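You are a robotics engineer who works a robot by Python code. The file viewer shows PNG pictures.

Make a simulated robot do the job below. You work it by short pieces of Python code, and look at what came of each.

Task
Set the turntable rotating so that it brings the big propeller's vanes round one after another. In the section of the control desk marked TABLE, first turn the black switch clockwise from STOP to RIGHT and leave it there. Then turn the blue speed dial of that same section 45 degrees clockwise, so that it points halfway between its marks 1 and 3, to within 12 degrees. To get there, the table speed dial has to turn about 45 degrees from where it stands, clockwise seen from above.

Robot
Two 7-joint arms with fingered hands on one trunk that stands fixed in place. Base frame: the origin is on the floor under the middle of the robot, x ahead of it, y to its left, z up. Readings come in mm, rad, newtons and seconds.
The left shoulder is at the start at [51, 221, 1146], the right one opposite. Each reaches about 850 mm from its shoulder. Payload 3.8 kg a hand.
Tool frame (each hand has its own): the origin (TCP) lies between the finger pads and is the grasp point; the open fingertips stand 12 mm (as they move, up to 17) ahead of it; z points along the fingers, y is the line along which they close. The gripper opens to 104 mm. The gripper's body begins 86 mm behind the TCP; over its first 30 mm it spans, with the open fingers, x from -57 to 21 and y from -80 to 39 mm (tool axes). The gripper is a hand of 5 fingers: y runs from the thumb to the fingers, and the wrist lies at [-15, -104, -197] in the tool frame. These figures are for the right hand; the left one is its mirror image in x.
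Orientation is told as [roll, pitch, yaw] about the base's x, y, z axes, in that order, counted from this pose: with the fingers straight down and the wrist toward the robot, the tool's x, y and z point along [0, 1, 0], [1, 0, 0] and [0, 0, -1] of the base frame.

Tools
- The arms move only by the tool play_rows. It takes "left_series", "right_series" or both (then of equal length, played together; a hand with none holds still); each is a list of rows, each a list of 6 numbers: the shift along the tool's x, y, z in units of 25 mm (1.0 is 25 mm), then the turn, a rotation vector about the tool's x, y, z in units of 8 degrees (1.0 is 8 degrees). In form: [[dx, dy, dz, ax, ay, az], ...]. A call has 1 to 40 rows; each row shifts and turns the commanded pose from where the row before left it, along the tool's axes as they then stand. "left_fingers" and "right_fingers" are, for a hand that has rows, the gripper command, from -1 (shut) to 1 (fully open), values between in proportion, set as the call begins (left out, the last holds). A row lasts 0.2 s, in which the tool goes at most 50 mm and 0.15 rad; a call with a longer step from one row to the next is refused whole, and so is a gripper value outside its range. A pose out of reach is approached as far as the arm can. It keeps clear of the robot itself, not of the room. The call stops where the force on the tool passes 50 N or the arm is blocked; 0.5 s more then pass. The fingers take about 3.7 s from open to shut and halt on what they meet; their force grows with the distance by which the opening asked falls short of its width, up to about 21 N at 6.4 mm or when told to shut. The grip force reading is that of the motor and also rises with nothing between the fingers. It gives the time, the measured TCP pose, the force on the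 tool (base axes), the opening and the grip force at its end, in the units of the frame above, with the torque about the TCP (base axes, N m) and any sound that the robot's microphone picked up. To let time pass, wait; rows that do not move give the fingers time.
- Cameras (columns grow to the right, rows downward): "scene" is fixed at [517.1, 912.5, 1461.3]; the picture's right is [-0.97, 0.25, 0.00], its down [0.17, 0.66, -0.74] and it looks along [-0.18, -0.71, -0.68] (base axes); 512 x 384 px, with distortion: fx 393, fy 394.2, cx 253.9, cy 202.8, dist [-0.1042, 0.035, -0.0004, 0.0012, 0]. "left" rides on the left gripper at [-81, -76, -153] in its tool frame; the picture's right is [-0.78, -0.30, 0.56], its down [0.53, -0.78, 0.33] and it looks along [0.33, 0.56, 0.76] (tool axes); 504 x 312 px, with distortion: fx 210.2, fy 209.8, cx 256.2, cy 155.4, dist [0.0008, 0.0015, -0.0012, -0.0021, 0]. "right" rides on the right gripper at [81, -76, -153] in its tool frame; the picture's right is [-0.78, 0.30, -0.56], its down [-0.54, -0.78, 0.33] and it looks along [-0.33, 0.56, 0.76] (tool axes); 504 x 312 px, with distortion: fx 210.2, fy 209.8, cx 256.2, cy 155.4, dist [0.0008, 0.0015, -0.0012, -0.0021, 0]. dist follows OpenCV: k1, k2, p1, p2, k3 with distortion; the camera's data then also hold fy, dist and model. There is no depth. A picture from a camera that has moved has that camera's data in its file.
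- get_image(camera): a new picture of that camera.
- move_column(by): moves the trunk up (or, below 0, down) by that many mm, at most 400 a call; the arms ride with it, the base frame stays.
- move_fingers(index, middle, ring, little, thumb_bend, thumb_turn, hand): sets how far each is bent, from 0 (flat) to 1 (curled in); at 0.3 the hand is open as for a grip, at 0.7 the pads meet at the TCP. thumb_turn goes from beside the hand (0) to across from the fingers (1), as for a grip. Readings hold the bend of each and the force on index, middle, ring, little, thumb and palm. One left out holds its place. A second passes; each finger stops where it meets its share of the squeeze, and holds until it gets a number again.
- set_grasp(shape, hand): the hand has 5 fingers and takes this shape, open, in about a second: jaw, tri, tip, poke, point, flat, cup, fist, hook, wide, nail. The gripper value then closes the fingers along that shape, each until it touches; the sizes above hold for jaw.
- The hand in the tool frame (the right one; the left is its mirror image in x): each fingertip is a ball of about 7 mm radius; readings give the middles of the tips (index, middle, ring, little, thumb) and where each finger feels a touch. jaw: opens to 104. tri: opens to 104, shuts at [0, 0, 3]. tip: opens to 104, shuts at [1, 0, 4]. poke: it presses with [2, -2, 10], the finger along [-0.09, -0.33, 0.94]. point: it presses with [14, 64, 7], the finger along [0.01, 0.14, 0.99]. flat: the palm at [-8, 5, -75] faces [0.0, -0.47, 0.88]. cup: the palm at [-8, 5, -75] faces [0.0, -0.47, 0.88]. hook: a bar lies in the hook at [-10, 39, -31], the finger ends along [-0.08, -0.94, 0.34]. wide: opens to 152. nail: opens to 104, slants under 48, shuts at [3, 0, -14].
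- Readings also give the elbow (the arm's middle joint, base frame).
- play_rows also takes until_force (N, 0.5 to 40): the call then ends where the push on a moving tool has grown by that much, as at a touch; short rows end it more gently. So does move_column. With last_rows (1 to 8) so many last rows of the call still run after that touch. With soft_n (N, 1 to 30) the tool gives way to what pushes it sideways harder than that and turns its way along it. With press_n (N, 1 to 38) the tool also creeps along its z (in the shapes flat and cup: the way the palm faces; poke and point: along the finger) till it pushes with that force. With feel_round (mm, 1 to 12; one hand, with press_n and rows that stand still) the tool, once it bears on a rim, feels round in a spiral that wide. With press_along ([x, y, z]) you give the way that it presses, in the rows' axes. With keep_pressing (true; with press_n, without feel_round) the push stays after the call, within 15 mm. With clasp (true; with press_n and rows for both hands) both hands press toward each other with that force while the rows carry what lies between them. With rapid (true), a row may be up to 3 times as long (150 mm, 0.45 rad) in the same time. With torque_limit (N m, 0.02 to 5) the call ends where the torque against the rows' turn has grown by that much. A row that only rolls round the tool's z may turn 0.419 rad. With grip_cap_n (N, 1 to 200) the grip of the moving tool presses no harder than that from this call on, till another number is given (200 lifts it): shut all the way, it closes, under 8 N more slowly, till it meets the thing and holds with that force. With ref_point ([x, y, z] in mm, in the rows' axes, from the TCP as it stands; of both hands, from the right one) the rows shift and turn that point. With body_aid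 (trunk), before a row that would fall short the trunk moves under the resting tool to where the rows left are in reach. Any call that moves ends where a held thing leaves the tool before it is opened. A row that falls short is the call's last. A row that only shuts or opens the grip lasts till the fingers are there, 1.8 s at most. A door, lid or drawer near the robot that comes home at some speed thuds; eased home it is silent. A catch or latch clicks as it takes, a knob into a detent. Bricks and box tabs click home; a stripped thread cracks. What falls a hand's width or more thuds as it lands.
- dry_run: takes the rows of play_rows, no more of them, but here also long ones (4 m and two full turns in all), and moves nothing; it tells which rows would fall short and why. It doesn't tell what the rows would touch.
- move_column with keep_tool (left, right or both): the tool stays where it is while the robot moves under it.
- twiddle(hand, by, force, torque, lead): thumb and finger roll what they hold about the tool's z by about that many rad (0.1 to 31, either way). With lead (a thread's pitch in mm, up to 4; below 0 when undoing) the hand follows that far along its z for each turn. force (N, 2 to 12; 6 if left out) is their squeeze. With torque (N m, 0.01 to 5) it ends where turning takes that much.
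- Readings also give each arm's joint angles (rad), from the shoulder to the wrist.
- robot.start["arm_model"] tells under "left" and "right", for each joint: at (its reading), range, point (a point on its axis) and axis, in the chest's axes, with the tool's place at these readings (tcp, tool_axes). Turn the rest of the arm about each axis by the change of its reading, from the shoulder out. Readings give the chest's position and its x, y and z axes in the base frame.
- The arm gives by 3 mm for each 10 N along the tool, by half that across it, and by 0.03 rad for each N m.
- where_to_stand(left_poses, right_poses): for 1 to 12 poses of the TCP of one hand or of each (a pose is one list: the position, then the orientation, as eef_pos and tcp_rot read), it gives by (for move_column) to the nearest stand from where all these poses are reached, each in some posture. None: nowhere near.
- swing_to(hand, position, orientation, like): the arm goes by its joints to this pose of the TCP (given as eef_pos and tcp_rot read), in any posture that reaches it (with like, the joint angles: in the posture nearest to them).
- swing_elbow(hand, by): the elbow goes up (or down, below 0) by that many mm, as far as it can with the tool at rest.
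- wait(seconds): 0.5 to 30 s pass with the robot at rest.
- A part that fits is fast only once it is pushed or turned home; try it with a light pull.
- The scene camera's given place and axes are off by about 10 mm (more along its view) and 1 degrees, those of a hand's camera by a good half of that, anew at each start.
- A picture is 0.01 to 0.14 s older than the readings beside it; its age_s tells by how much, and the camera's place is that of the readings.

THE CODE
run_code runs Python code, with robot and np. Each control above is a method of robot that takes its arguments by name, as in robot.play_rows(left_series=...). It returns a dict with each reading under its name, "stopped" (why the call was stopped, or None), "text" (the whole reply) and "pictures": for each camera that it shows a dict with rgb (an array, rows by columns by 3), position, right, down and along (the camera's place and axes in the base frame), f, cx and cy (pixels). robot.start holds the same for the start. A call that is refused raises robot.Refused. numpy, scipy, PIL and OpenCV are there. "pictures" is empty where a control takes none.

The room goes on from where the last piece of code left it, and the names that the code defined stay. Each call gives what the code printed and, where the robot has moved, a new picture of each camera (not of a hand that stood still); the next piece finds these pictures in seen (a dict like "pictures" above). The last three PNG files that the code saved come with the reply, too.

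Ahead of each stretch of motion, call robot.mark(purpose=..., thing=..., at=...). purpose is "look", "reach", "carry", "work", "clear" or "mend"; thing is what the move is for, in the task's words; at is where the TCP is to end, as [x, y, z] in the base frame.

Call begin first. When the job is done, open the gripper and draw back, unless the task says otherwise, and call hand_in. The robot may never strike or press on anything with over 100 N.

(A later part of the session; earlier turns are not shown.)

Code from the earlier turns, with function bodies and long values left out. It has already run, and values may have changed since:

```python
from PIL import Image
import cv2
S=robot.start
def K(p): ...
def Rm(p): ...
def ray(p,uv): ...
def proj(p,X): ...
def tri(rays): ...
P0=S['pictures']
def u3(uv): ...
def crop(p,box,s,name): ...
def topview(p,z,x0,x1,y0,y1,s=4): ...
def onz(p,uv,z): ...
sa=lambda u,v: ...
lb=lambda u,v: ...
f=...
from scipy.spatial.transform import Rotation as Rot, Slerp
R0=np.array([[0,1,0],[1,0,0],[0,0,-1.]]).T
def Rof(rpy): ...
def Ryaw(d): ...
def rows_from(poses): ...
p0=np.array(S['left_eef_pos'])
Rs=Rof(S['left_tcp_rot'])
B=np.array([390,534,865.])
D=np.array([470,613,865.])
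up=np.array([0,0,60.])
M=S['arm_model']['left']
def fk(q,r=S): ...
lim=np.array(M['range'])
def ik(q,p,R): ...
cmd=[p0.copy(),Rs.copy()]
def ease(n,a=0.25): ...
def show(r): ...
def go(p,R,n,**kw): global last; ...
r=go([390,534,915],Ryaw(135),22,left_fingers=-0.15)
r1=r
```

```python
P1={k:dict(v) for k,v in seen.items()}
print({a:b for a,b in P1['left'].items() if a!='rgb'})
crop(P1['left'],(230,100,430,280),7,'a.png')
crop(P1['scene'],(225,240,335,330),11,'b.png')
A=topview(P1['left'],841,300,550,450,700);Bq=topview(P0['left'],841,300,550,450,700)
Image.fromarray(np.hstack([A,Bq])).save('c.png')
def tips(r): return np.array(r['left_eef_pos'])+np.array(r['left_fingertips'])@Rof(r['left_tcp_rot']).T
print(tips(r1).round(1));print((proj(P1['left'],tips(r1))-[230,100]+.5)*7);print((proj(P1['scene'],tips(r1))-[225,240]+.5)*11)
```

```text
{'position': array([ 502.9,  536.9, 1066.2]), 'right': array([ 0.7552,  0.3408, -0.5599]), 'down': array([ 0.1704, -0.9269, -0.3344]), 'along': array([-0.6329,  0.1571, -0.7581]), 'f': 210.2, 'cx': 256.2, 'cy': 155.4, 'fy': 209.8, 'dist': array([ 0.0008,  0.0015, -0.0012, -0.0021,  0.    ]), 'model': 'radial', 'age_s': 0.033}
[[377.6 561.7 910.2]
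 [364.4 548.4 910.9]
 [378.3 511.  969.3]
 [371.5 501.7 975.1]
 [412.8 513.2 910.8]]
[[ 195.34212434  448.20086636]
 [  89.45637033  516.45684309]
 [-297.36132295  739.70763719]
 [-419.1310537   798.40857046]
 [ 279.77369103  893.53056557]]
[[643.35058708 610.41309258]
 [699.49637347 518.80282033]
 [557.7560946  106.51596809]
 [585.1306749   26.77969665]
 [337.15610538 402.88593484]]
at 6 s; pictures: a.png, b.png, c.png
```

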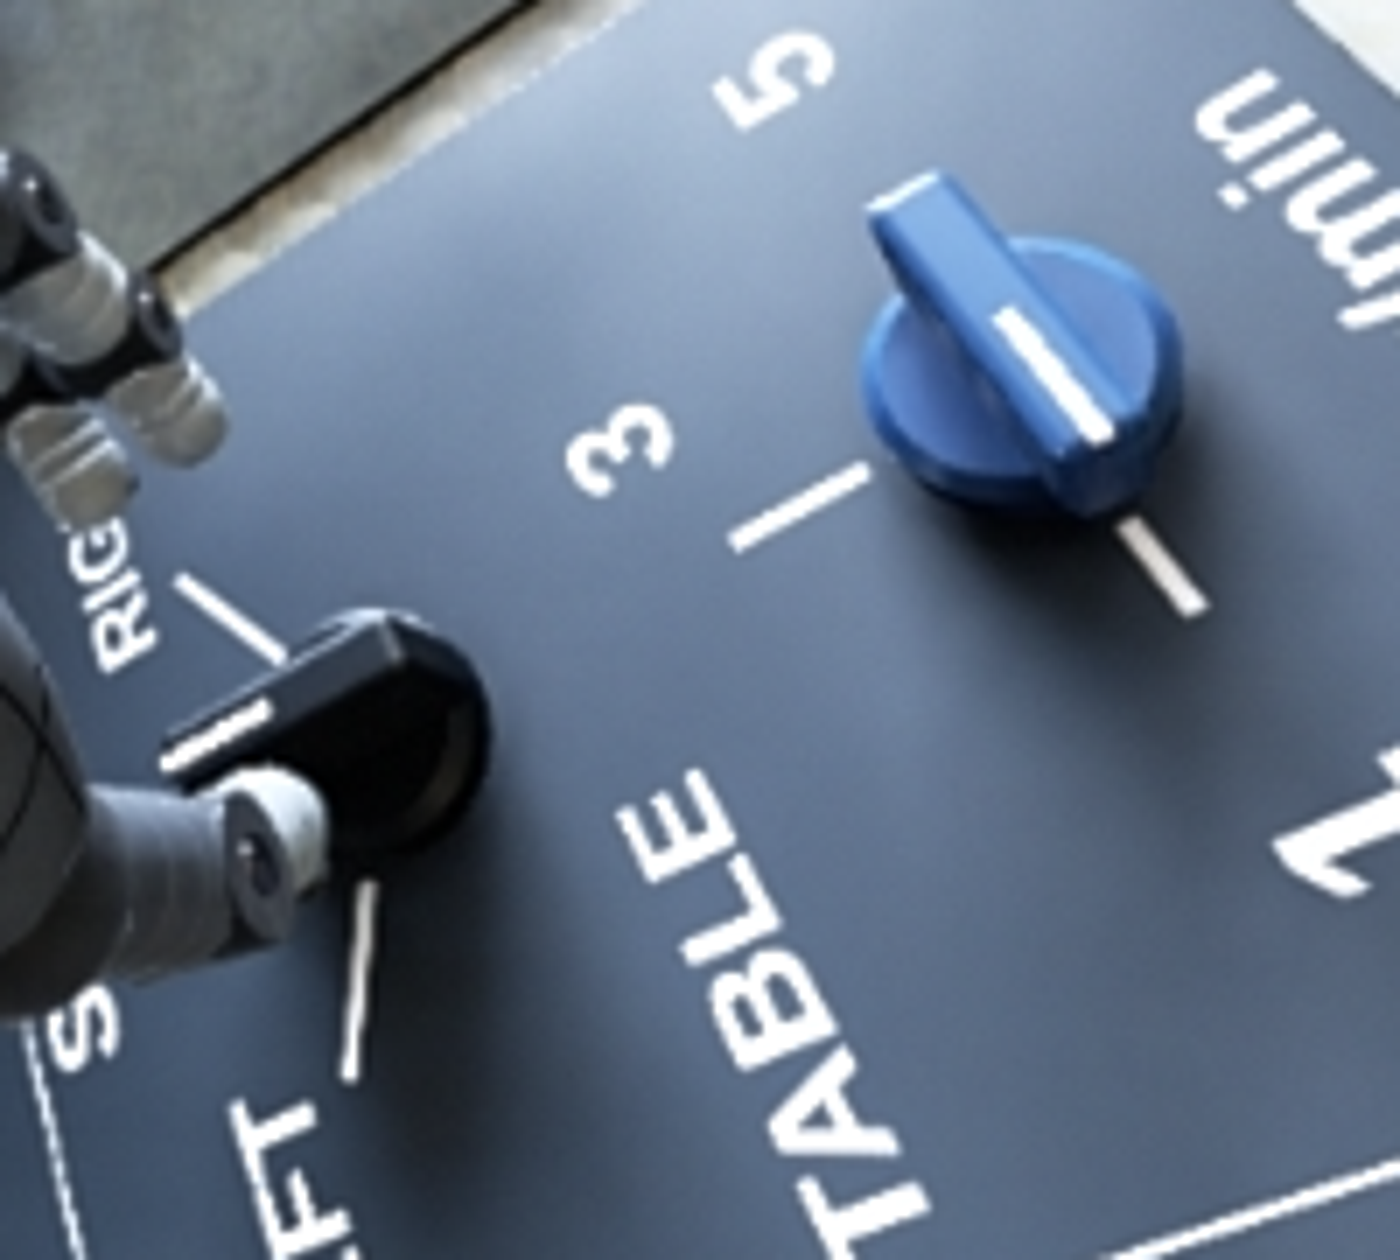

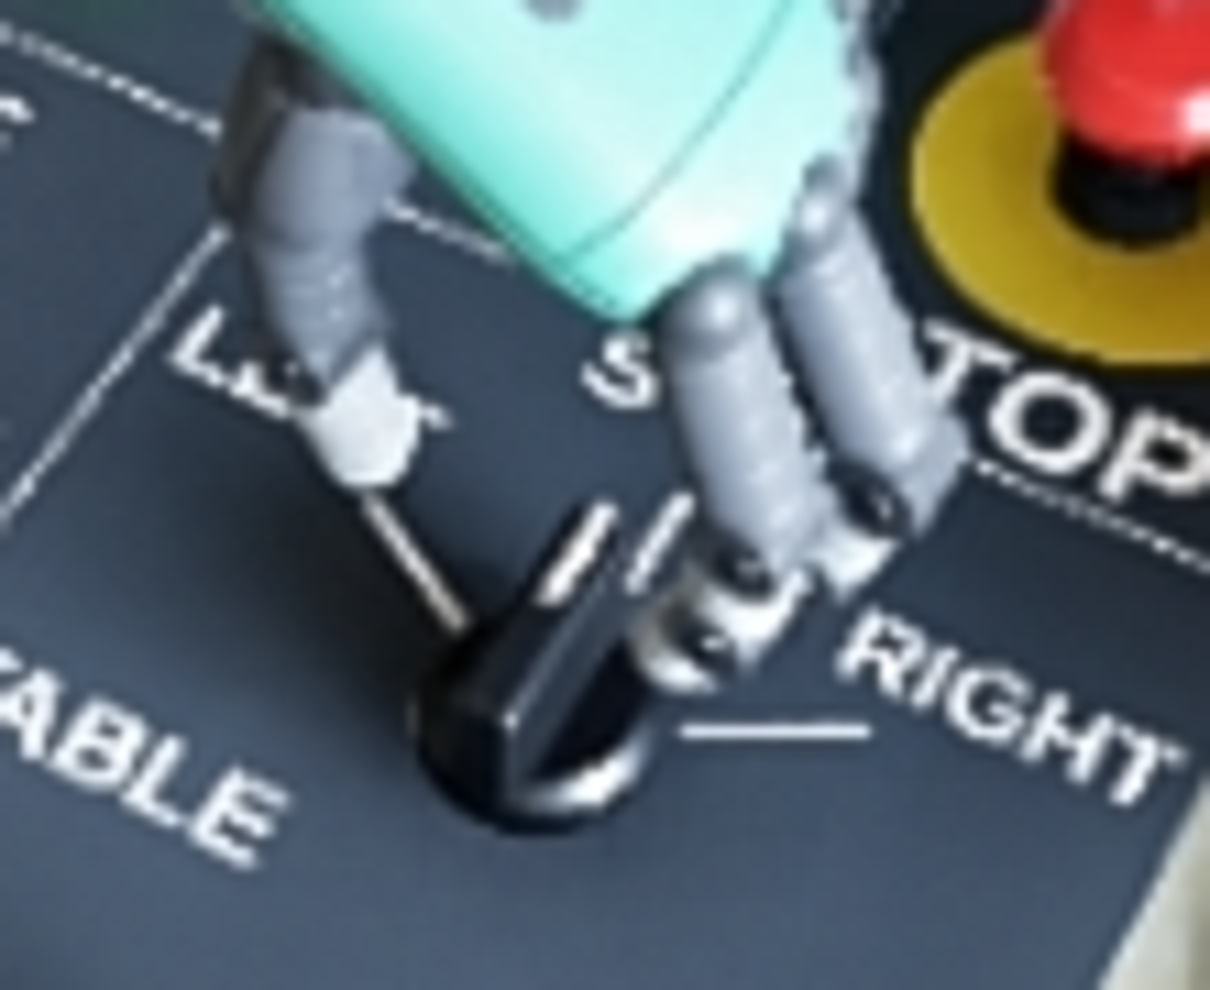

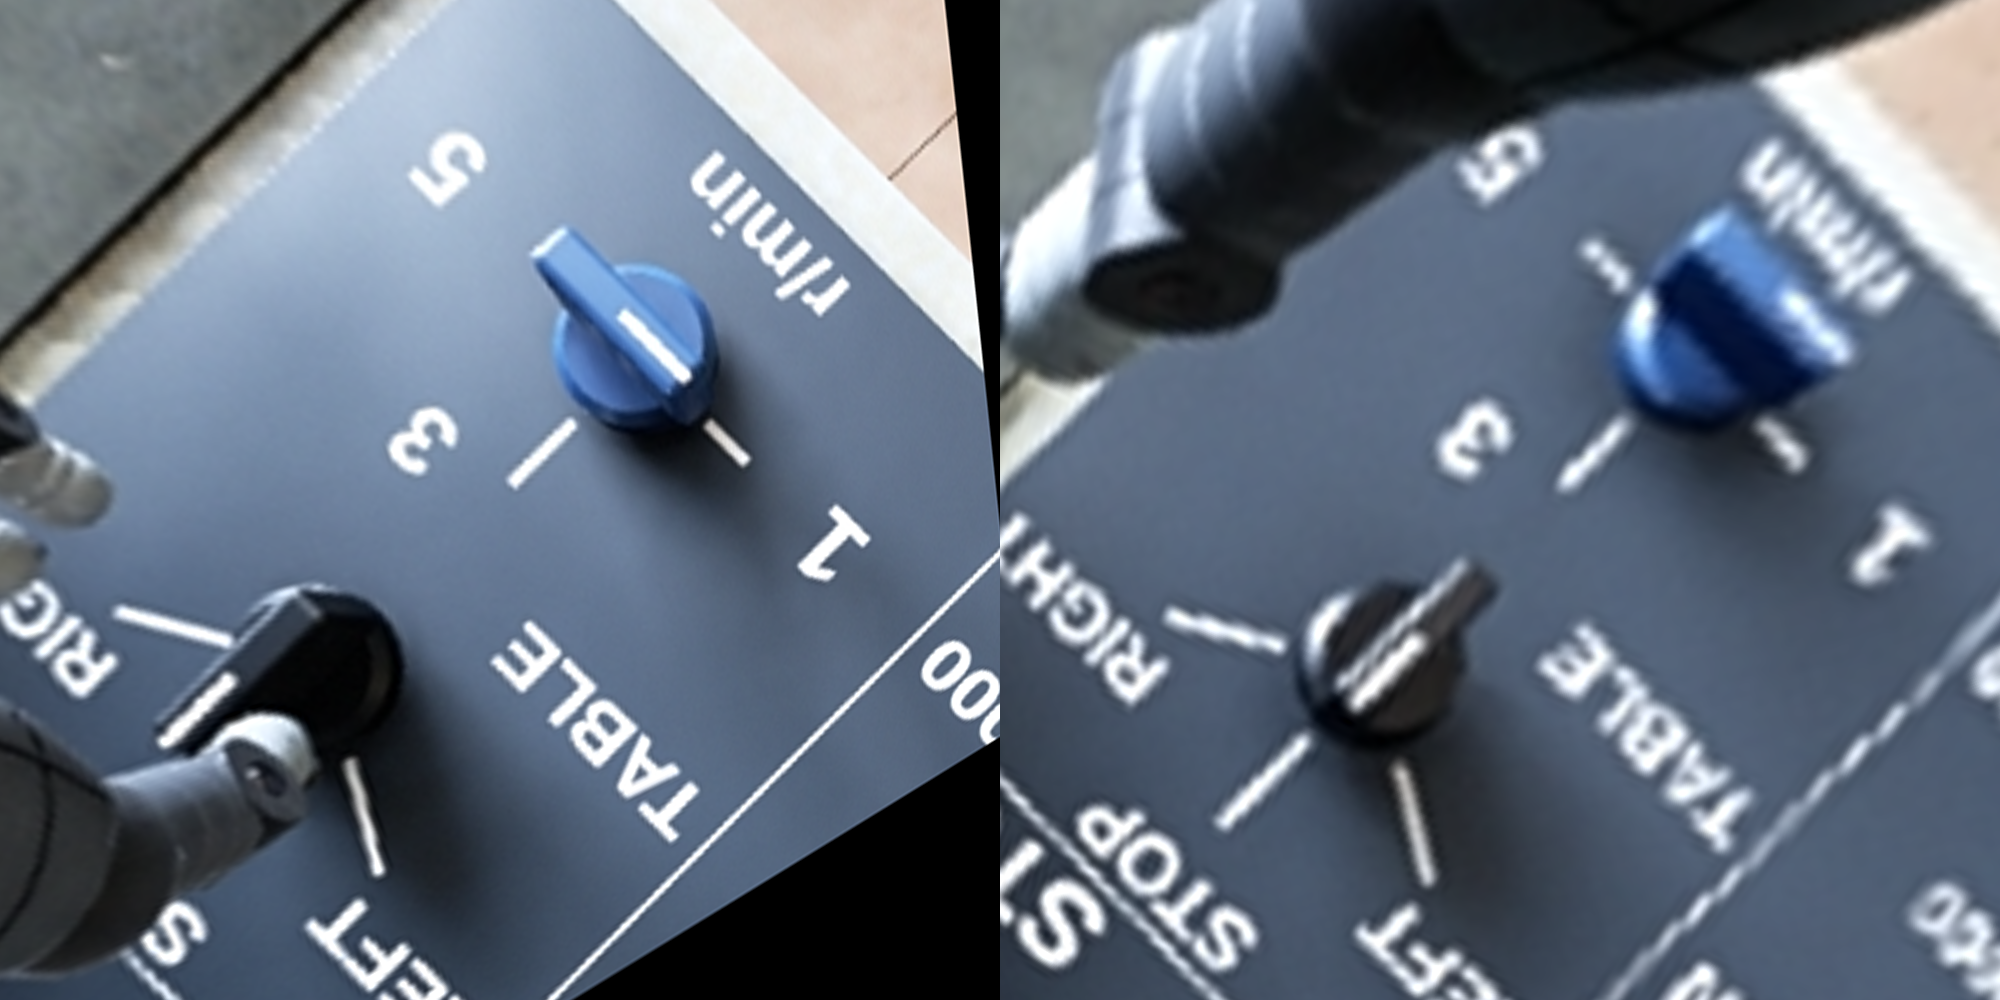

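```python
from scipy.optimize import least_squares
# automatic matches on the panel through rectified views
X0,X1,Y0,Y1,s=200,760,150,760,2
def gray(im): return cv2.GaussianBlur(im.astype(np.float32).mean(2),(0,0),2.0)
views=[('scene',P0['scene']),('left',P0['left']),('left',P1['left'])]
T=[topview(p,841,X0,X1,Y0,Y1,s) for _,p in views]
Image.fromarray(np.hstack(T)).resize((2100,763)).save('a.png')
cands={'LEFT':(760,825),'TABLE':(703,925),'1':(620,1015),'3':(808,1013),'5':(835,1130),'RUN':(642,832),'18000':(533,965),'12000':(547,878),'OFF':(651,745),'RIGHT':(950,912),'STOP':(875,833),'rmin':(797,746),'ON':(719,667),'OFF2':(735,610),'6000':(362,867),'rmin2':(394,970),'STOPB':(955,828),'Lo':(778,860),'3o':(762,1010),'Ro':(905,919),'divend':(530,1050)}
def matchall(T):
    G=[gray(t) for t in T];obs={}
    for k,uv in cands.items():
        W=onz(P0['scene'],u3(uv),841);c=int(round((W[0]-X0)*s));rr=int(round((Y1-W[1])*s));h=36 if len(k)>2 else 24;m=40
        t=G[0][rr-h:rr+h+1,c-h:c+h+1];o={0:proj(P0['scene'],[X0+c/s,Y1-rr/s,841])[0]}
        for i in range(1,len(T)):
            res=cv2.matchTemplate(G[i][rr-h-m:rr+h+m+1,c-h-m:c+h+m+1],t,cv2.TM_CCOEFF_NORMED)
            _,mx,_,(a,b)=cv2.minMaxLoc(res)
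            if mx>0.85 and 0<a<2*m and 0<b<2*m:
                da=(res[b,a-1]-res[b,a+1])/(2*(res[b,a-1]-2*mx+res[b,a+1]));db=(res[b-1,a]-res[b+1,a])/(2*(res[b-1,a]-2*mx+res[b+1,a]))
                o[i]=proj(views[i][1],[X0+(c+a+da-m)/s,Y1-(rr+b+db-m)/s,841])[0]
        if len(o)>1:obs[k]=o
    return obs
obs=matchall(T);print({k:list(v) for k,v in obs.items()})
def corr(p,e):
    R=Rm(p);U,_,V=np.linalg.svd(R);R=U@V
    q=dict(p);q['position']=p['position']+R.T@e[:3];R2=Rot.from_rotvec(e[3:]).as_matrix()@R
    q['right'],q['down'],q['along']=R2;return q
la=lambda u,v:(230+(u+.5)/7-.5,100+(v+.5)/7-.5)
sb=lambda u,v:(225+(u+.5)/11-.5,240+(v+.5)/11-.5)
t1=tips(r1);t0=tips(S)
tipobs=[(2,t1[0],la(183,425)),(2,t1[1],la(88,485)),(2,t1[4],la(265,835)),(0,t1[4],sb(367,435)),(0,t1[0],sb(683,640)),(0,t0[4],u3((1037,520)))]
def fit():
    names=list(obs)
    def res(x):
        es,el,z=x[:6],x[6:12],x[12];out=[es[:3]/8,es[3:]/.012,el[:3]/4,el[3:]/.007]
        cs=[corr(p,es if n=='scene' else el) for n,p in views]
        for j,k in enumerate(names):
            for i,uv in obs[k].items(): out.append((proj(cs[i],[x[13+2*j],x[14+2*j],z])[0]-uv)/0.3)
        for i,X,uv in tipobs: out.append((proj(cs[i],X)[0]-uv)/(1.5 if i==0 else 3))
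        return np.concatenate(out)
    x=np.r_[np.zeros(12),841,np.concatenate([onz(P0['scene'],obs[k][0],841)[:2] for k in names])]
    so=least_squares(res,x,loss='soft_l1',x_scale='jac');x=so.x
    sd=np.sqrt(np.diag(np.linalg.inv(so.jac.T@so.jac)))
    print(x[:13].round(4),'cost',so.cost,len(so.fun),'sd',sd[12:15].round(1),'tips',so.fun[-2*len(tipobs):].round(1))
    return x[:6],x[6:12],x[12]
es,el,zp=fit()
cs=[corr(p,es if n=='scene' else el) for n,p in views]
g={'Lo':(349,1083),'Li':(368,880),'Ro':(177,577),'1o':(1198,612),'3o':(732,546),'3i':(869,470),'bw_tip':(164,766),'bw_in':(270,706),'dw_tip':(1104,441),'dw_in':(1003,312)}
F={}
for k,(a,b) in f.items():
    rs=[ray(cs[0],sa(*a)),ray(cs[1],lb(*b))]+([ray(cs[2],la(*g[k]))] if k in g else [])
    F[k],e=tri(rs);print(k,F[k].round(1),np.round(e,1))
```

```text
{'LEFT': [0, 1, 2], 'TABLE': [0, 1, 2], '1': [0, 1, 2], '3': [0, 1, 2], '5': [0, 2], 'RUN': [0, 1], '18000': [0, 1, 2], '12000': [0, 1, 2], 'OFF': [0, 1], 'RIGHT': [0, 1], 'STOP': [0, 1], 'rmin': [0, 1], 'ON': [0, 1], 'OFF2': [0, 1], '6000': [0, 1], 'rmin2': [0, 1], 'STOPB': [0, 1], 'Lo': [0, 1, 2], '3o': [0, 1, 2], 'Ro': [0, 1, 2], 'divend': [0, 1, 2]}
[-5.532600e+00 -7.390600e+00  8.680300e+00  4.300000e-03 -2.200000e-03
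 -4.100000e-03  3.477200e+00  6.605500e+00 -4.963600e+00 -7.100000e-03
  5.700000e-03  1.210000e-02  8.439081e+02] cost 243.05107580561932 128 sd [2.5 0.9 1.2] tips [-0.2 -0.7 -0.6 -0.4 -0.7  0.1 -0.   0.3 -0.3  0.7  1.2  0.9]
Lo [402.6 477.5 843.6] [0.3 0.3 0.5]
Li [394.2 506.9 843.6] [0.3 0.3 0.1]
So [349.5 491.2 843.4] [0.1 0.1]
Si [367.4 512.2 852.8] [1.6 1.6]
Ro [335.4 543.5 843.5] [0.7 0.5 0.4]
Ri [365.2 536.1 844.3] [0.4 0.4]
1o [493.8 581.9 843.9] [1.3 0.9 2. ]
3o [434.2 575.8 843.6] [0.6 0.8 1.2]
3i [449.9 592.1 843.7] [0.6 1.1 1.5]
5i [450.7 626.4 844.1] [0.1 0.1]
5o [439.7 636.5 844.4] [0.3 0.3]
bw_tip [371.9 512.2 876.6] [0.7 0.4 1. ]
bw_in [386.4 527.9 877.4] [0.7 0.5 0.8]
dw_tip [483.3 591.8 877.8] [1.  1.1 1.8]
dw_in [469.4 605.3 878.1] [1.3 1.5 1.4]
b_backR [397.7 546.  876.3] [0.3 0.3]
b_backL [404.9 540.  876.2] [0.1 0.1]
d_back [452.8 622.2 876.3] [0.7 0.7]
at 6 s; pictures: none, as the robot has not moved
```

```python
def fit2():
    global cs
    names=[k for k in obs if len(obs[k])>1];nv=len(views);o=13+6*nv
    def cams(x): return [corr(p,(x[:6] if n=='scene' else x[6:12])+x[13+6*i:19+6*i]) for i,(n,p) in enumerate(views)]
    def res(x):
        es,el,z=x[:6],x[6:12],x[12];out=[es[:3]/8,es[3:]/.012,el[:3]/4,el[3:]/.007,x[13:o]/np.tile([.6]*3+[.003]*3,nv)]
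        cs=cams(x)
        for j,k in enumerate(names):
            for i,uv in obs[k].items(): out.append((proj(cs[i],[x[o+2*j],x[o+1+2*j],z])[0]-uv)/0.3)
        for i,X,uv in tipobs: out.append((proj(cs[i],X)[0]-uv)/(1.5 if i==0 else 3))
        return np.concatenate(out)
    x=np.r_[np.zeros(12),841,np.zeros(6*nv),np.concatenate([onz(P0['scene'],obs[k][0],841)[:2] for k in names])]
    so=least_squares(res,x,x_scale='jac');so=least_squares(res,so.x,loss='soft_l1',x_scale='jac',max_nfev=40);x=so.x;cs=cams(x)
    sd=np.sqrt(np.diag(np.linalg.inv(so.jac.T@so.jac)))
    np.set_printoptions(suppress=True)
    print(x[:o].round(4),'cost',so.cost,'sd',sd[[12,o,o+1]].round(1),'tips',so.fun[-2*len(tipobs):].round(1))
    for j,k in enumerate(names):
        e={i:round(float(np.linalg.norm(proj(cs[i],[x[o+2*j],x[o+1+2*j],x[12]])[0]-uv)),2) for i,uv in obs[k].items()}
        if max(e.values())>0.8: print('drop',k,e);obs.pop(k)
    return x[:6],x[6:12],x[12]
es,el,zp=fit2();es,el,zp=fit2()
for k,(a,b) in f.items():
    rs=[ray(cs[0],sa(*a)),ray(cs[1],lb(*b))]+([ray(cs[2],la(*g[k]))] if k in g else [])
    F[k],e=tri(rs);print(k,F[k].round(1),np.round(e,1))
F['Si']=onz(cs[1],lb(836,582),zp)
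def line(a,b): d=F[b]-F[a];d[2]=0;return np.r_[F[a][:2],0],d/np.linalg.norm(d)
def ang(a,b): d=F[b]-F[a];return np.degrees(np.arctan2(d[1],d[0])).round(1)
Bc=tri([line('Lo','Li'),line('So','Si'),line('Ro','Ri')])[0];Dc=tri([line('1o','5o'),line('3o','3i')])[0]
print(Bc,Dc,ang('Si','So'),ang('Ri','Ro'),ang('Li','Lo'),ang('5o','1o'),ang('3i','3o'),ang('bw_in','bw_tip'),ang('dw_in','dw_tip'))
ims=[]
for z in (zp+10,zp+33):
    row=[]
    for C in (Bc,Dc):
        for c in cs:
            im=topview(c,z,C[0]-40,C[0]+40,C[1]-40,C[1]+40,4)[:320,:320].copy();cv2.circle(im,(160,160),80,(255,255,0),1);cv2.circle(im,(160,160),2,(255,0,0),-1);row.append(im)
    ims.append(np.hstack(row))
Image.fromarray(np.vstack(ims)).save('a.png')
```

```text
[ -5.1185  -9.3857   9.5338   0.009   -0.0049  -0.0014   2.4137  14.6448
  -2.5222  -0.0171   0.0055   0.0165 844.2887  -0.0243  -0.0343   0.0345
   0.0005  -0.0003  -0.0001  -0.0866   0.0381  -0.0077   0.0022   0.0001
   0.0027   0.1356   0.0489  -0.0404  -0.0324   0.0007  -0.0008] cost 231.4078253573909 sd [2.3 1.3 1.5] tips [ 0.1 -0.5 -0.4 -0.1 -0.2  0.3 -1.1 -0.2 -1.4  0.2  0.4  0.6]
drop TABLE {0: 1.11, 1: 0.82, 2: 0.6}
drop 1 {0: 3.21, 1: 2.14, 2: 0.3}
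drop 5 {0: 1.06, 2: 0.49}
drop 18000 {0: 10.26, 1: 5.56, 2: 0.17}
drop 12000 {0: 9.95, 1: 8.36, 2: 0.22}
drop 3o {0: 1.11, 1: 0.7, 2: 0.63}
drop divend {0: 4.22, 1: 2.7, 2: 0.15}
[ -4.3422   0.1271   6.6104  -0.0055  -0.0028  -0.0077   0.5286   2.7909
  -8.1864   0.0022  -0.0037   0.0071 841.8198  -0.0215   0.0007   0.0287
  -0.0003  -0.0002  -0.0004  -0.0364  -0.0204  -0.0301  -0.0002  -0.0001
   0.0006   0.0483   0.0724  -0.051    0.0006  -0.0005   0.0003] cost 3.9270242149945718 sd [2.2 1.  1.2] tips [ 0.  -0.2 -0.3  0.1 -0.2  0.4 -0.5 -0.  -0.7  0.1  0.1 -0. ]
Lo [401.2 476.2 841.4] [0.1 0.2 0.3]
Li [392.8 506.2 841.4] [0.3 0.3 0.2]
So [347.7 490.4 841.1] [0.1 0.1]
Si [365.9 511.7 850.5] [1.7 1.7]
Ro [333.7 543.7 841.6] [0.2 0.2 0.1]
Ri [363.7 535.8 842. ] [0.2 0.2]
1o [493.9 582.2 841.4] [0.1 0.2 0.2]
3o [433.5 576.2 841.4] [0.2 0.2 0.2]
3i [449.5 592.7 841.5] [0.2 0.4 0.4]
5i [449.9 626.5 841.9] [0.1 0.1]
5o [438.9 636.8 842.2] [0.1 0.1]
bw_tip [370.4 512.1 875.4] [0.3 0.8 1.1]
bw_in [385.1 528.  876.1] [0.5 0.2 0.3]
dw_tip [483.3 592.6 876.1] [0.2 0.1 0.3]
dw_in [469.3 606.4 876.6] [1.1 1.6 0.6]
b_backR [396.7 545.9 874.3] [0.1 0.1]
b_backL [403.9 539.8 874.3] [0.3 0.3]
d_back [452.3 622.5 874.3] [0.6 0.6]
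[386.32241629 529.71821966   0.        ] [466.04405102 609.80521734   0.        ] -134.5 165.2 -74.4 -44.8 -134.0 -132.8 -44.4
at 6 s; pictures: a.png
```

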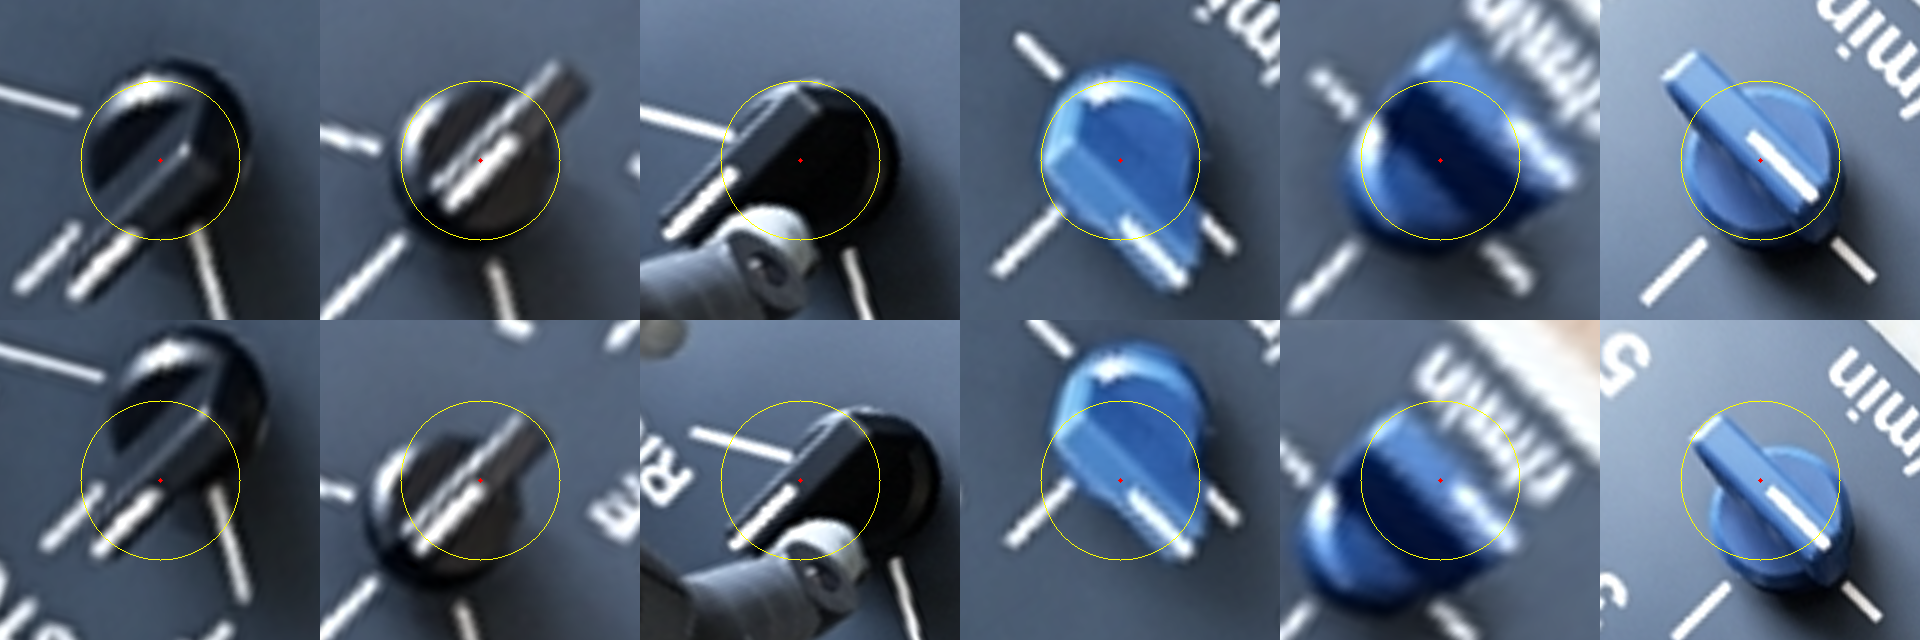

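```python
robot.mark(purpose='reach',thing='black switch in the TABLE section',at=[386,529.6,868])
r=go([385.8,529.6,868],Ryaw(135.4),8,left_fingers=-0.4,until_force=6);show(r)
if not r['stopped']:
    r=robot.play_rows(left_series=[[0]*6],left_fingers=-1);print(r['text'])
```

```text
stopped None
time 8.2
left_eef_pos [387.3, 532.0, 868.4]
left_tcp_rot [0.003, -0.004, 2.366]
left_force [-0.2, -0.3, -0.2]
left_ft_torque [0.0, 0.0, 0.0]
left_gripper_width 29.6
left_gripper_force 0.1
left_bend [0.58, 0.58, 0.95, 0.96, 0.59, 1.0]
left_finger forces [0.0, 0.1, 0.0, 0.0, 0.0, 0.0]
left_fingertips [[-8.6, 23.2, 3.8], [8.9, 22.9, 4.5], [26.0, -7.1, -55.2], [35.2, -8.1, -61.9], [0.2, -23.1, 3.2]]
left_joint angles [-0.707, 1.929, 0.44, 1.642, 1.48, -1.698, 2.658]
left_elbow [154.7, 490.0, 1197.0]
+ left joints allow a turn about the tool's z of [5.236, -1.047]
time: 10.1
left_eef_pos: [386.1, 530.7, 867.1]
left_tcp_rot: [0.004, -0.004, 2.366]
left_force: [-1.8, -1.9, 0.5]
left_mean force: [-0.37, -0.11, 0.23]
left_ft_torque: [-0.05, 0.02, -0.01]
left_gripper_width: 4.3
left_gripper_force: 21.9
left_shape: tri
left_bend: [0.69, 0.68, 0.99, 1.0, 0.66, 1.0]
left_finger forces: [8.2, 12.4, 0.0, 0.0, 20.3, 0.0]
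left_fingertips: [[-8.3, 8.7, 4.0], [5.1, 8.4, 3.5], [25.2, -7.5, -61.4], [35.2, -8.4, -65.8], [-1.1, -13.5, 3.4]]
left_touch: [[-9.6, 4.2, 4.1], [4.7, 4.7, 4.5], -, -, [-1.3, -8.2, 2.6]]
left_joint angles: [-0.707, 1.929, 0.44, 1.644, 1.482, -1.696, 2.658]
left_elbow: [154.7, 490.0, 1197.0]
right_eef_pos: [423.6, 77.7, 1101.1]
right_tcp_rot: [-0.001, 0.0, 0.0]
right_force: [1.4, -0.4, -0.4]
right_mean force: [0.11, -0.09, 0.03]
right_ft_torque: [0.02, 0.02, -0.02]
right_gripper_width: 103.6
right_gripper_force: 0.0
right_shape: jaw
right_bend: [0.3, 0.3, 0.3, 0.3, 0.3, 0.97]
right_finger forces: [0.0, 0.1, 0.0, 0.1, 0.1, 0.1]
right_fingertips: [[5.7, 57.7, 2.7], [-11.3, 59.1, 4.5], [-28.4, 59.8, 0.0], [-43.4, 57.4, -18.8], [-0.5, -58.9, 3.0]]
right_joint angles: [1.963, 0.225, -1.333, 1.859, -1.909, 1.806, -1.595]
right_elbow: [329.6, -258.9, 1226.4]
left joints allow a turn about the tool's z of: [5.236, -1.047]
trunk travel left (down, up): [-224.0, 232.0]
chest position: [11.2, 0.3, 1150.8]
chest axes: [[0.9897, 0.0, -0.1429], [0.0, 1.0, 0.0], [0.1429, 0.0, 0.9897]]
at 10 s; pictures: scene, left
```

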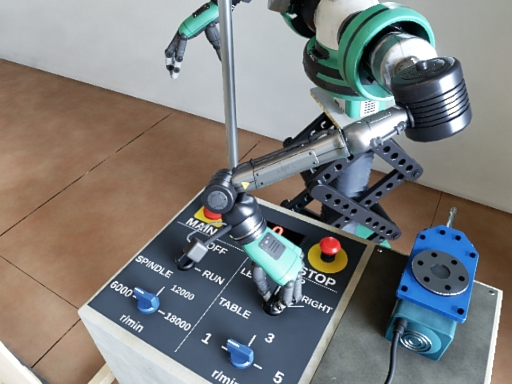

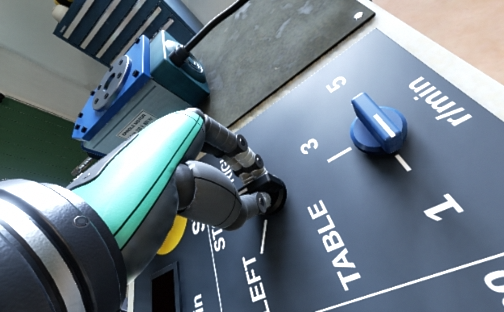

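```python
robot.mark(purpose='work',thing='black switch in the TABLE section',at=[387,531,868])
def turn(deg,n,ref,**kw):
    ds=np.diff(ease(n))*deg
    r=robot.play_rows(left_series=[[0,0,0,0,0,d/8] for d in ds],ref_point=list(ref),**kw)
    if r['stopped']: cmd[:]=[np.array(r['left_eef_pos']),Rof(r['left_tcp_rot'])]
    else:
        R2=cmd[1]@Rot.from_euler('z',deg,degrees=True).as_matrix();cmd[:]=[cmd[0]+cmd[1]@ref-R2@ref,R2]
    return r
r=turn(61,12,np.array([0,-2.,0]),torque_limit=0.7);show(r);print(r.get('left_touch'))
crop(r['pictures']['left'],(210,140,330,260),8,'a.png');crop(r['pictures']['scene'],(225,250,335,340),10,'b.png')
```

```text
stopped None
time 13.0
left_eef_pos [387.6, 531.4, 869.1]
left_tcp_rot [0.004, 0.001, 1.296]
left_force [-2.3, -1.0, -0.2]
left_ft_torque [0.0, 0.0, -0.04]
left_gripper_width 4.5
left_gripper_force 20.9
left_bend [0.68, 0.7, 1.0, 1.0, 0.66, 1.0]
left_finger forces [8.3, 12.8, 0.1, 0.1, 21.7, 0.0]
left_fingertips [[-7.7, 9.6, 3.8], [6.5, 7.1, 3.3], [24.9, -3.4, -65.9], [37.1, -5.8, -69.4], [-1.8, -13.0, 2.5]]
left_joint angles [-0.522, 1.253, 0.567, 2.054, 0.649, -1.595, 1.581]
left_elbow [23.6, 506.2, 1072.6]
+ left_touch [[-8.9, 5.1, 4.0], [5.4, 3.0, 3.4], None, None, [-2.4, -8.2, 3.4]]
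+ left joints allow a turn about the tool's z of [4.189, -2.094]
[[-8.9, 5.1, 4.0], [5.4, 3.0, 3.4], None, None, [-2.4, -8.2, 3.4]]
Traceback (most recent call last):
  File "code11", line 11, in <module>
    crop(r['pictures']['left'],(210,140,330,260),8,'a.png');crop(r['pictures']['scene'],(225,250,335,340),10,'b.png')
         ~~~~~~~~~~~~~^^^^^^^^
KeyError: 'left'
at 13 s; pictures: scene, left
```

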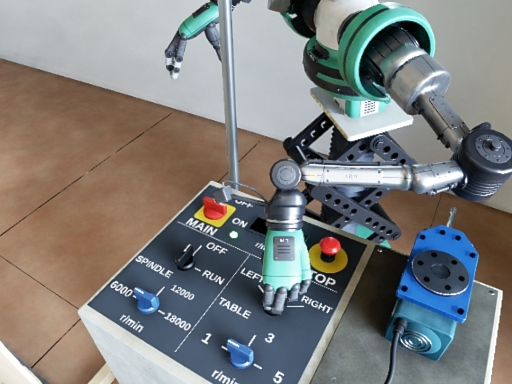

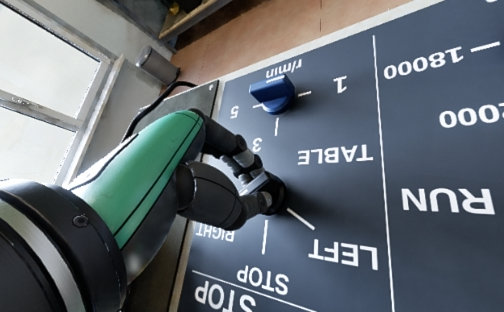

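```python
print(r['text'][:900]);print(r['text'][-400:])
crop(seen['left'],(210,140,330,260),8,'a.png');crop(seen['scene'],(225,250,335,340),10,'b.png')
c=corr(seen['left'],el)
im=topview(c,875,Bc[0]-50,Bc[0]+50,Bc[1]-50,Bc[1]+50,8).copy();cv2.circle(im,(400,400),3,(255,0,0),-1)
a=np.radians(165.3);cv2.line(im,(int(400-300*np.cos(a)),int(400+300*np.sin(a))),(int(400+300*np.cos(a)),int(400-300*np.sin(a))),(255,255,0),1)
Image.fromarray((255*(im/255.)**.6).astype(np.uint8)).save('c.png')
```

```text
time: 13.0
left_eef_pos: [387.6, 531.4, 869.1]
left_tcp_rot: [0.004, 0.001, 1.296]
left_force: [-2.3, -1.0, -0.2]
left_ft_torque: [0.0, 0.0, -0.04]
left_gripper_width: 4.5
left_gripper_force: 20.9
left_shape: tri
left_bend: [0.68, 0.7, 1.0, 1.0, 0.66, 1.0]
left_finger forces: [8.3, 12.8, 0.1, 0.1, 21.7, 0.0]
left_fingertips: [[-7.7, 9.6, 3.8], [6.5, 7.1, 3.3], [24.9, -3.4, -65.9], [37.1, -5.8, -69.4], [-1.8, -13.0, 2.5]]
left_touch: [[-8.9, 5.1, 4.0], [5.4, 3.0, 3.4], -, -, [-2.4, -8.2, 3.4]]
left_joint angles: [-0.522, 1.253, 0.567, 2.054, 0.649, -1.595, 1.581]
left_elbow: [23.6, 506.2, 1072.6]
right_eef_pos: [423.7, 77.9, 1101.0]
right_tcp_rot: [-0.001, 0.0, 0.0]
right_force: [-0.7, -0.5, -0.5]
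right_ft_torque: [0.0, 0.01, 0.01]
right_gripper_width: 103.6
right_gripper_force: 0.1
right_shape: jaw
right_bend: [0.3, 0.3, 0.3, 0.3, 0.3, 0.97]
right_finger forces: [0.0, 0.0, 0.0, 0.1, 0.0,
59.8, 0.0], [-43.4, 57.4, -18.8], [-0.5, -58.9, 3.0]]
right_joint angles: [1.963, 0.225, -1.333, 1.859, -1.909, 1.806, -1.595]
right_elbow: [329.9, -258.2, 1224.2]
left joints allow a turn about the tool's z of: [4.189, -2.094]
trunk travel left (down, up): [-224.0, 232.0]
chest position: [11.2, 0.6, 1151.0]
chest axes: [[0.9898, -0.0002, -0.1426], [0.0001, 1.0, -0.0003], [0.1426, 0.0003, 0.9898]]
at 13 s; pictures: a.png, b.png, c.png
```

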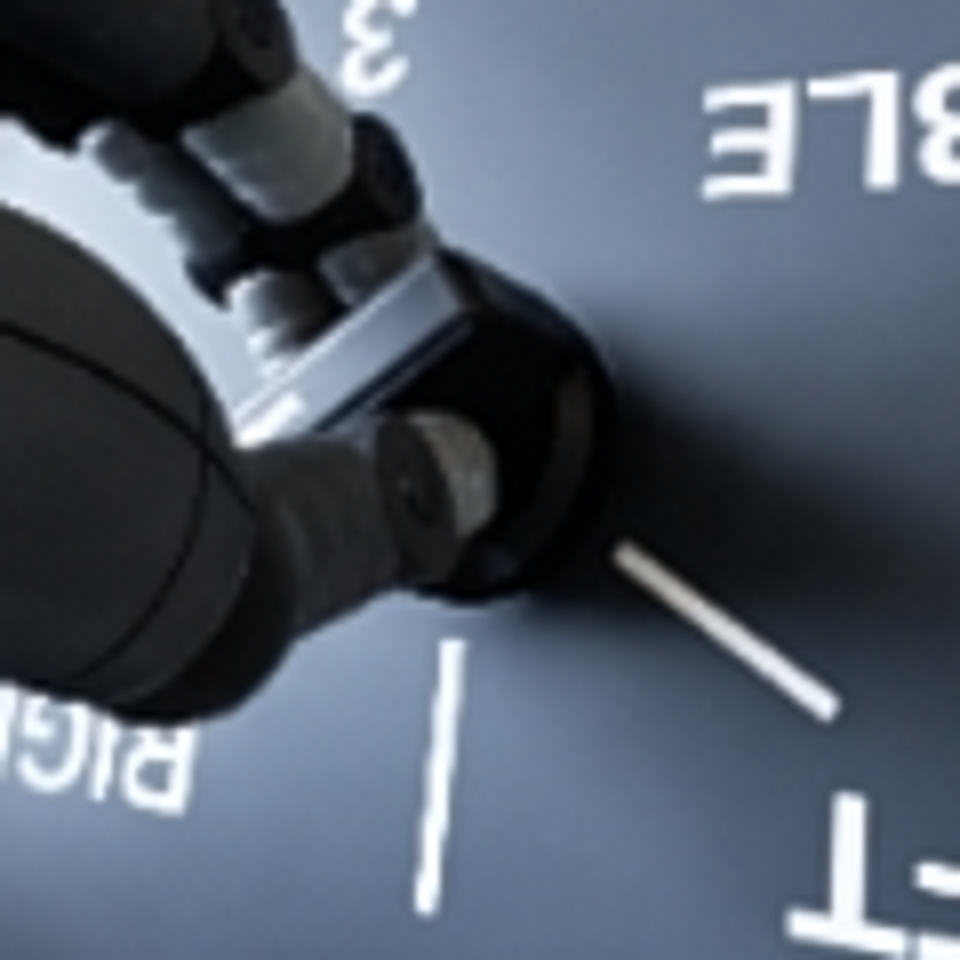

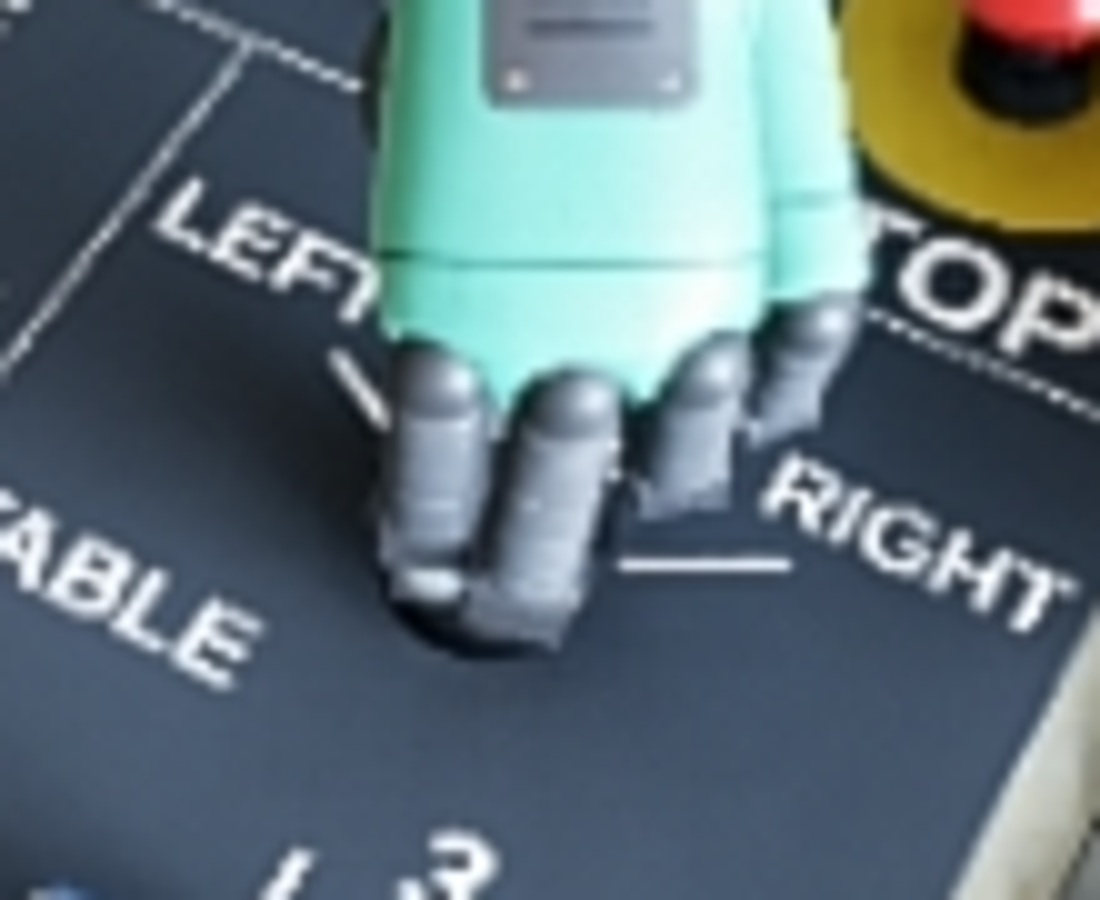

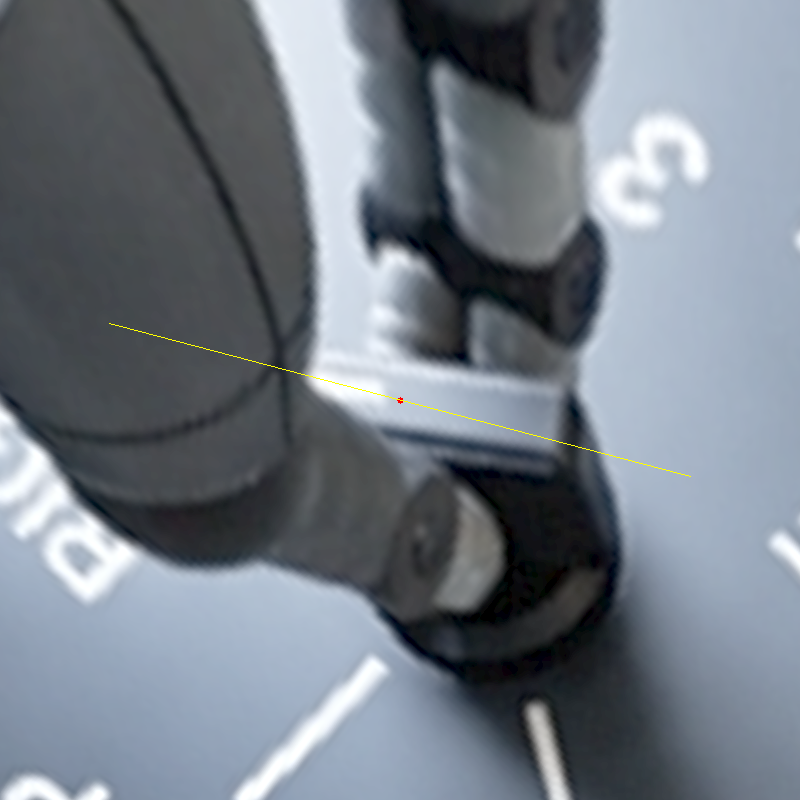

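```python
r=turn(7.5,4,np.array([0,-2.,0]),torque_limit=0.4);show(r)
def knobview(p,C,adeg,name,e=None,z=875):
    c=corr(p,el if e is None else e)
    im=topview(c,z,C[0]-50,C[0]+50,C[1]-50,C[1]+50,8).copy();im=(255*(im/255.)**.75).astype(np.uint8);cv2.circle(im,(400,400),3,(255,0,0),-1)
    a=np.radians(adeg);cv2.line(im,(int(400-300*np.cos(a)),int(400+300*np.sin(a))),(int(400+300*np.cos(a)),int(400-300*np.sin(a))),(255,255,0),1)
    Image.fromarray(im).save(name)
gi=robot.get_image(camera='left');knobview(gi['pictures']['left'],Bc,165.3,'c.png')
```

```text
stopped None
time 17.9
left_eef_pos [388.1, 531.2, 869.4]
left_tcp_rot [0.001, 0.0, 1.173]
left_force [1.4, -1.5, -0.9]
left_ft_torque [-0.01, -0.03, 0.11]
left_gripper_width 4.0
left_gripper_force 20.6
left_bend [0.68, 0.7, 1.0, 1.0, 0.67, 1.0]
left_finger forces [10.0, 8.9, 0.0, 0.0, 20.6, 0.0]
left_fingertips [[-9.6, 9.0, 3.8], [9.0, 6.7, 3.0], [24.9, -3.4, -65.9], [37.1, -5.8, -69.4], [-1.8, -13.0, 2.5]]
left_joint angles [-0.557, 1.187, 0.627, 2.079, 0.625, -1.527, 1.435]
left_elbow [8.7, 497.5, 1058.4]
+ left_touch [[-10.1, 5.1, 3.6], [8.1, 2.9, 3.7], None, None, [-1.3, -8.3, 2.1]]
+ left joints allow a turn about the tool's z of [4.014, -2.269]
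+ heard click
at 18 s; pictures: scene, left, c.png
```

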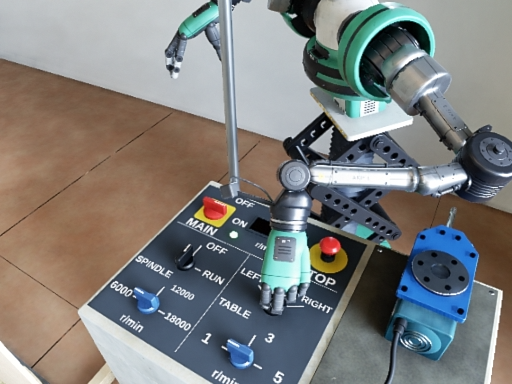

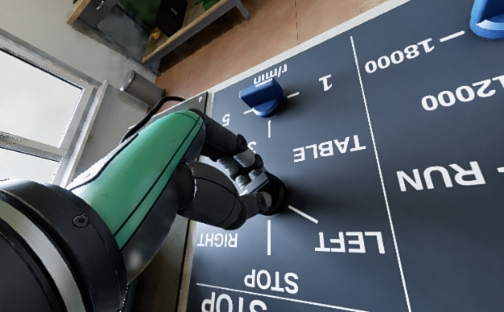

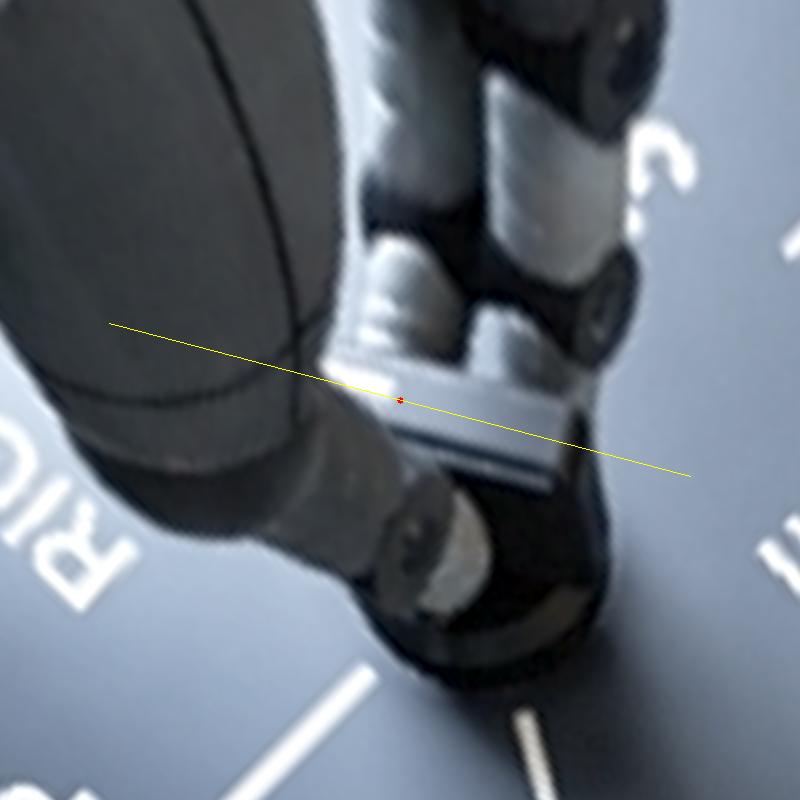

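```python
from scipy.interpolate import BSpline
robot.mark(purpose='clear',thing='black switch in the TABLE section',at=[388,531,869])
r=robot.play_rows(left_series=[[0]*6],left_fingers=-0.35);print(r['left_gripper_width'],r.get('heard'),r['left_finger forces'],r['left_eef_pos'],cmd[0])
assert r['left_gripper_width']>25
robot.mark(purpose='reach',thing='blue speed dial in the TABLE section',at=[467,610,868])
a=cmd[0].copy();b=np.array([466.7,609.8,868]);Z=np.array([0,0,1.])
cp=np.array([a,a+25*Z,a+48*Z,(a+b)/2+52*Z,b+48*Z,b+25*Z,b])
sp=BSpline(np.r_[0,0,0,np.linspace(0,1,5),1,1,1],cp,3);pp=sp(np.linspace(0,1,400));L=np.r_[0,np.cumsum(np.linalg.norm(np.diff(pp,axis=0),axis=1))]
path=np.array([[np.interp(t*L[-1],L,pp[:,i]) for i in range(3)] for t in ease(14,0.35)])
sl=Slerp([0,1],Rot.from_matrix([cmd[1],Ryaw(45.4)]))
poses=[(p,sl(min(1,np.linalg.norm((p-a)[:2])/np.linalg.norm((b-a)[:2]))).as_matrix()) for p in path]
r=robot.play_rows(left_series=rows_from(poses));show(r);cmd[:]=[b,Ryaw(45.4)]
gi=robot.get_image(camera='left');knobview(gi['pictures']['left'],Dc,-44.7,'c.png');knobview(gi['pictures']['left'],Bc,165.3,'b.png')
```

```text
33.6 None [0.0, 0.0, 0.1, 0.0, 0.0, 0.0] [388.2, 531.7, 867.2] [388.00872633 530.03533689 868.        ]
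stopped None
time 23.1
left_eef_pos [467.6, 609.7, 868.5]
left_tcp_rot [-0.001, 0.003, 0.799]
left_force [-0.7, 0.7, 0.1]
left_ft_torque [-0.01, -0.01, 0.0]
left_gripper_width 33.9
left_gripper_force 0.1
left_bend [0.57, 0.57, 0.95, 0.96, 0.56, 1.0]
left_finger forces [0.0, 0.0, 0.0, 0.0, 0.0, 0.0]
left_fingertips [[-9.2, 24.0, 4.6], [9.6, 24.4, 3.6], [25.8, -7.3, -55.7], [36.3, -8.2, -62.1], [0.1, -25.2, 3.5]]
left_joint angles [-0.485, 1.449, 0.492, 1.614, 0.942, -1.014, 0.969]
left_elbow [57.4, 514.2, 1115.5]
+ left joints allow a turn about the tool's z of [1.047, -1.745]
at 23 s; pictures: scene, left, c.png, b.png
```

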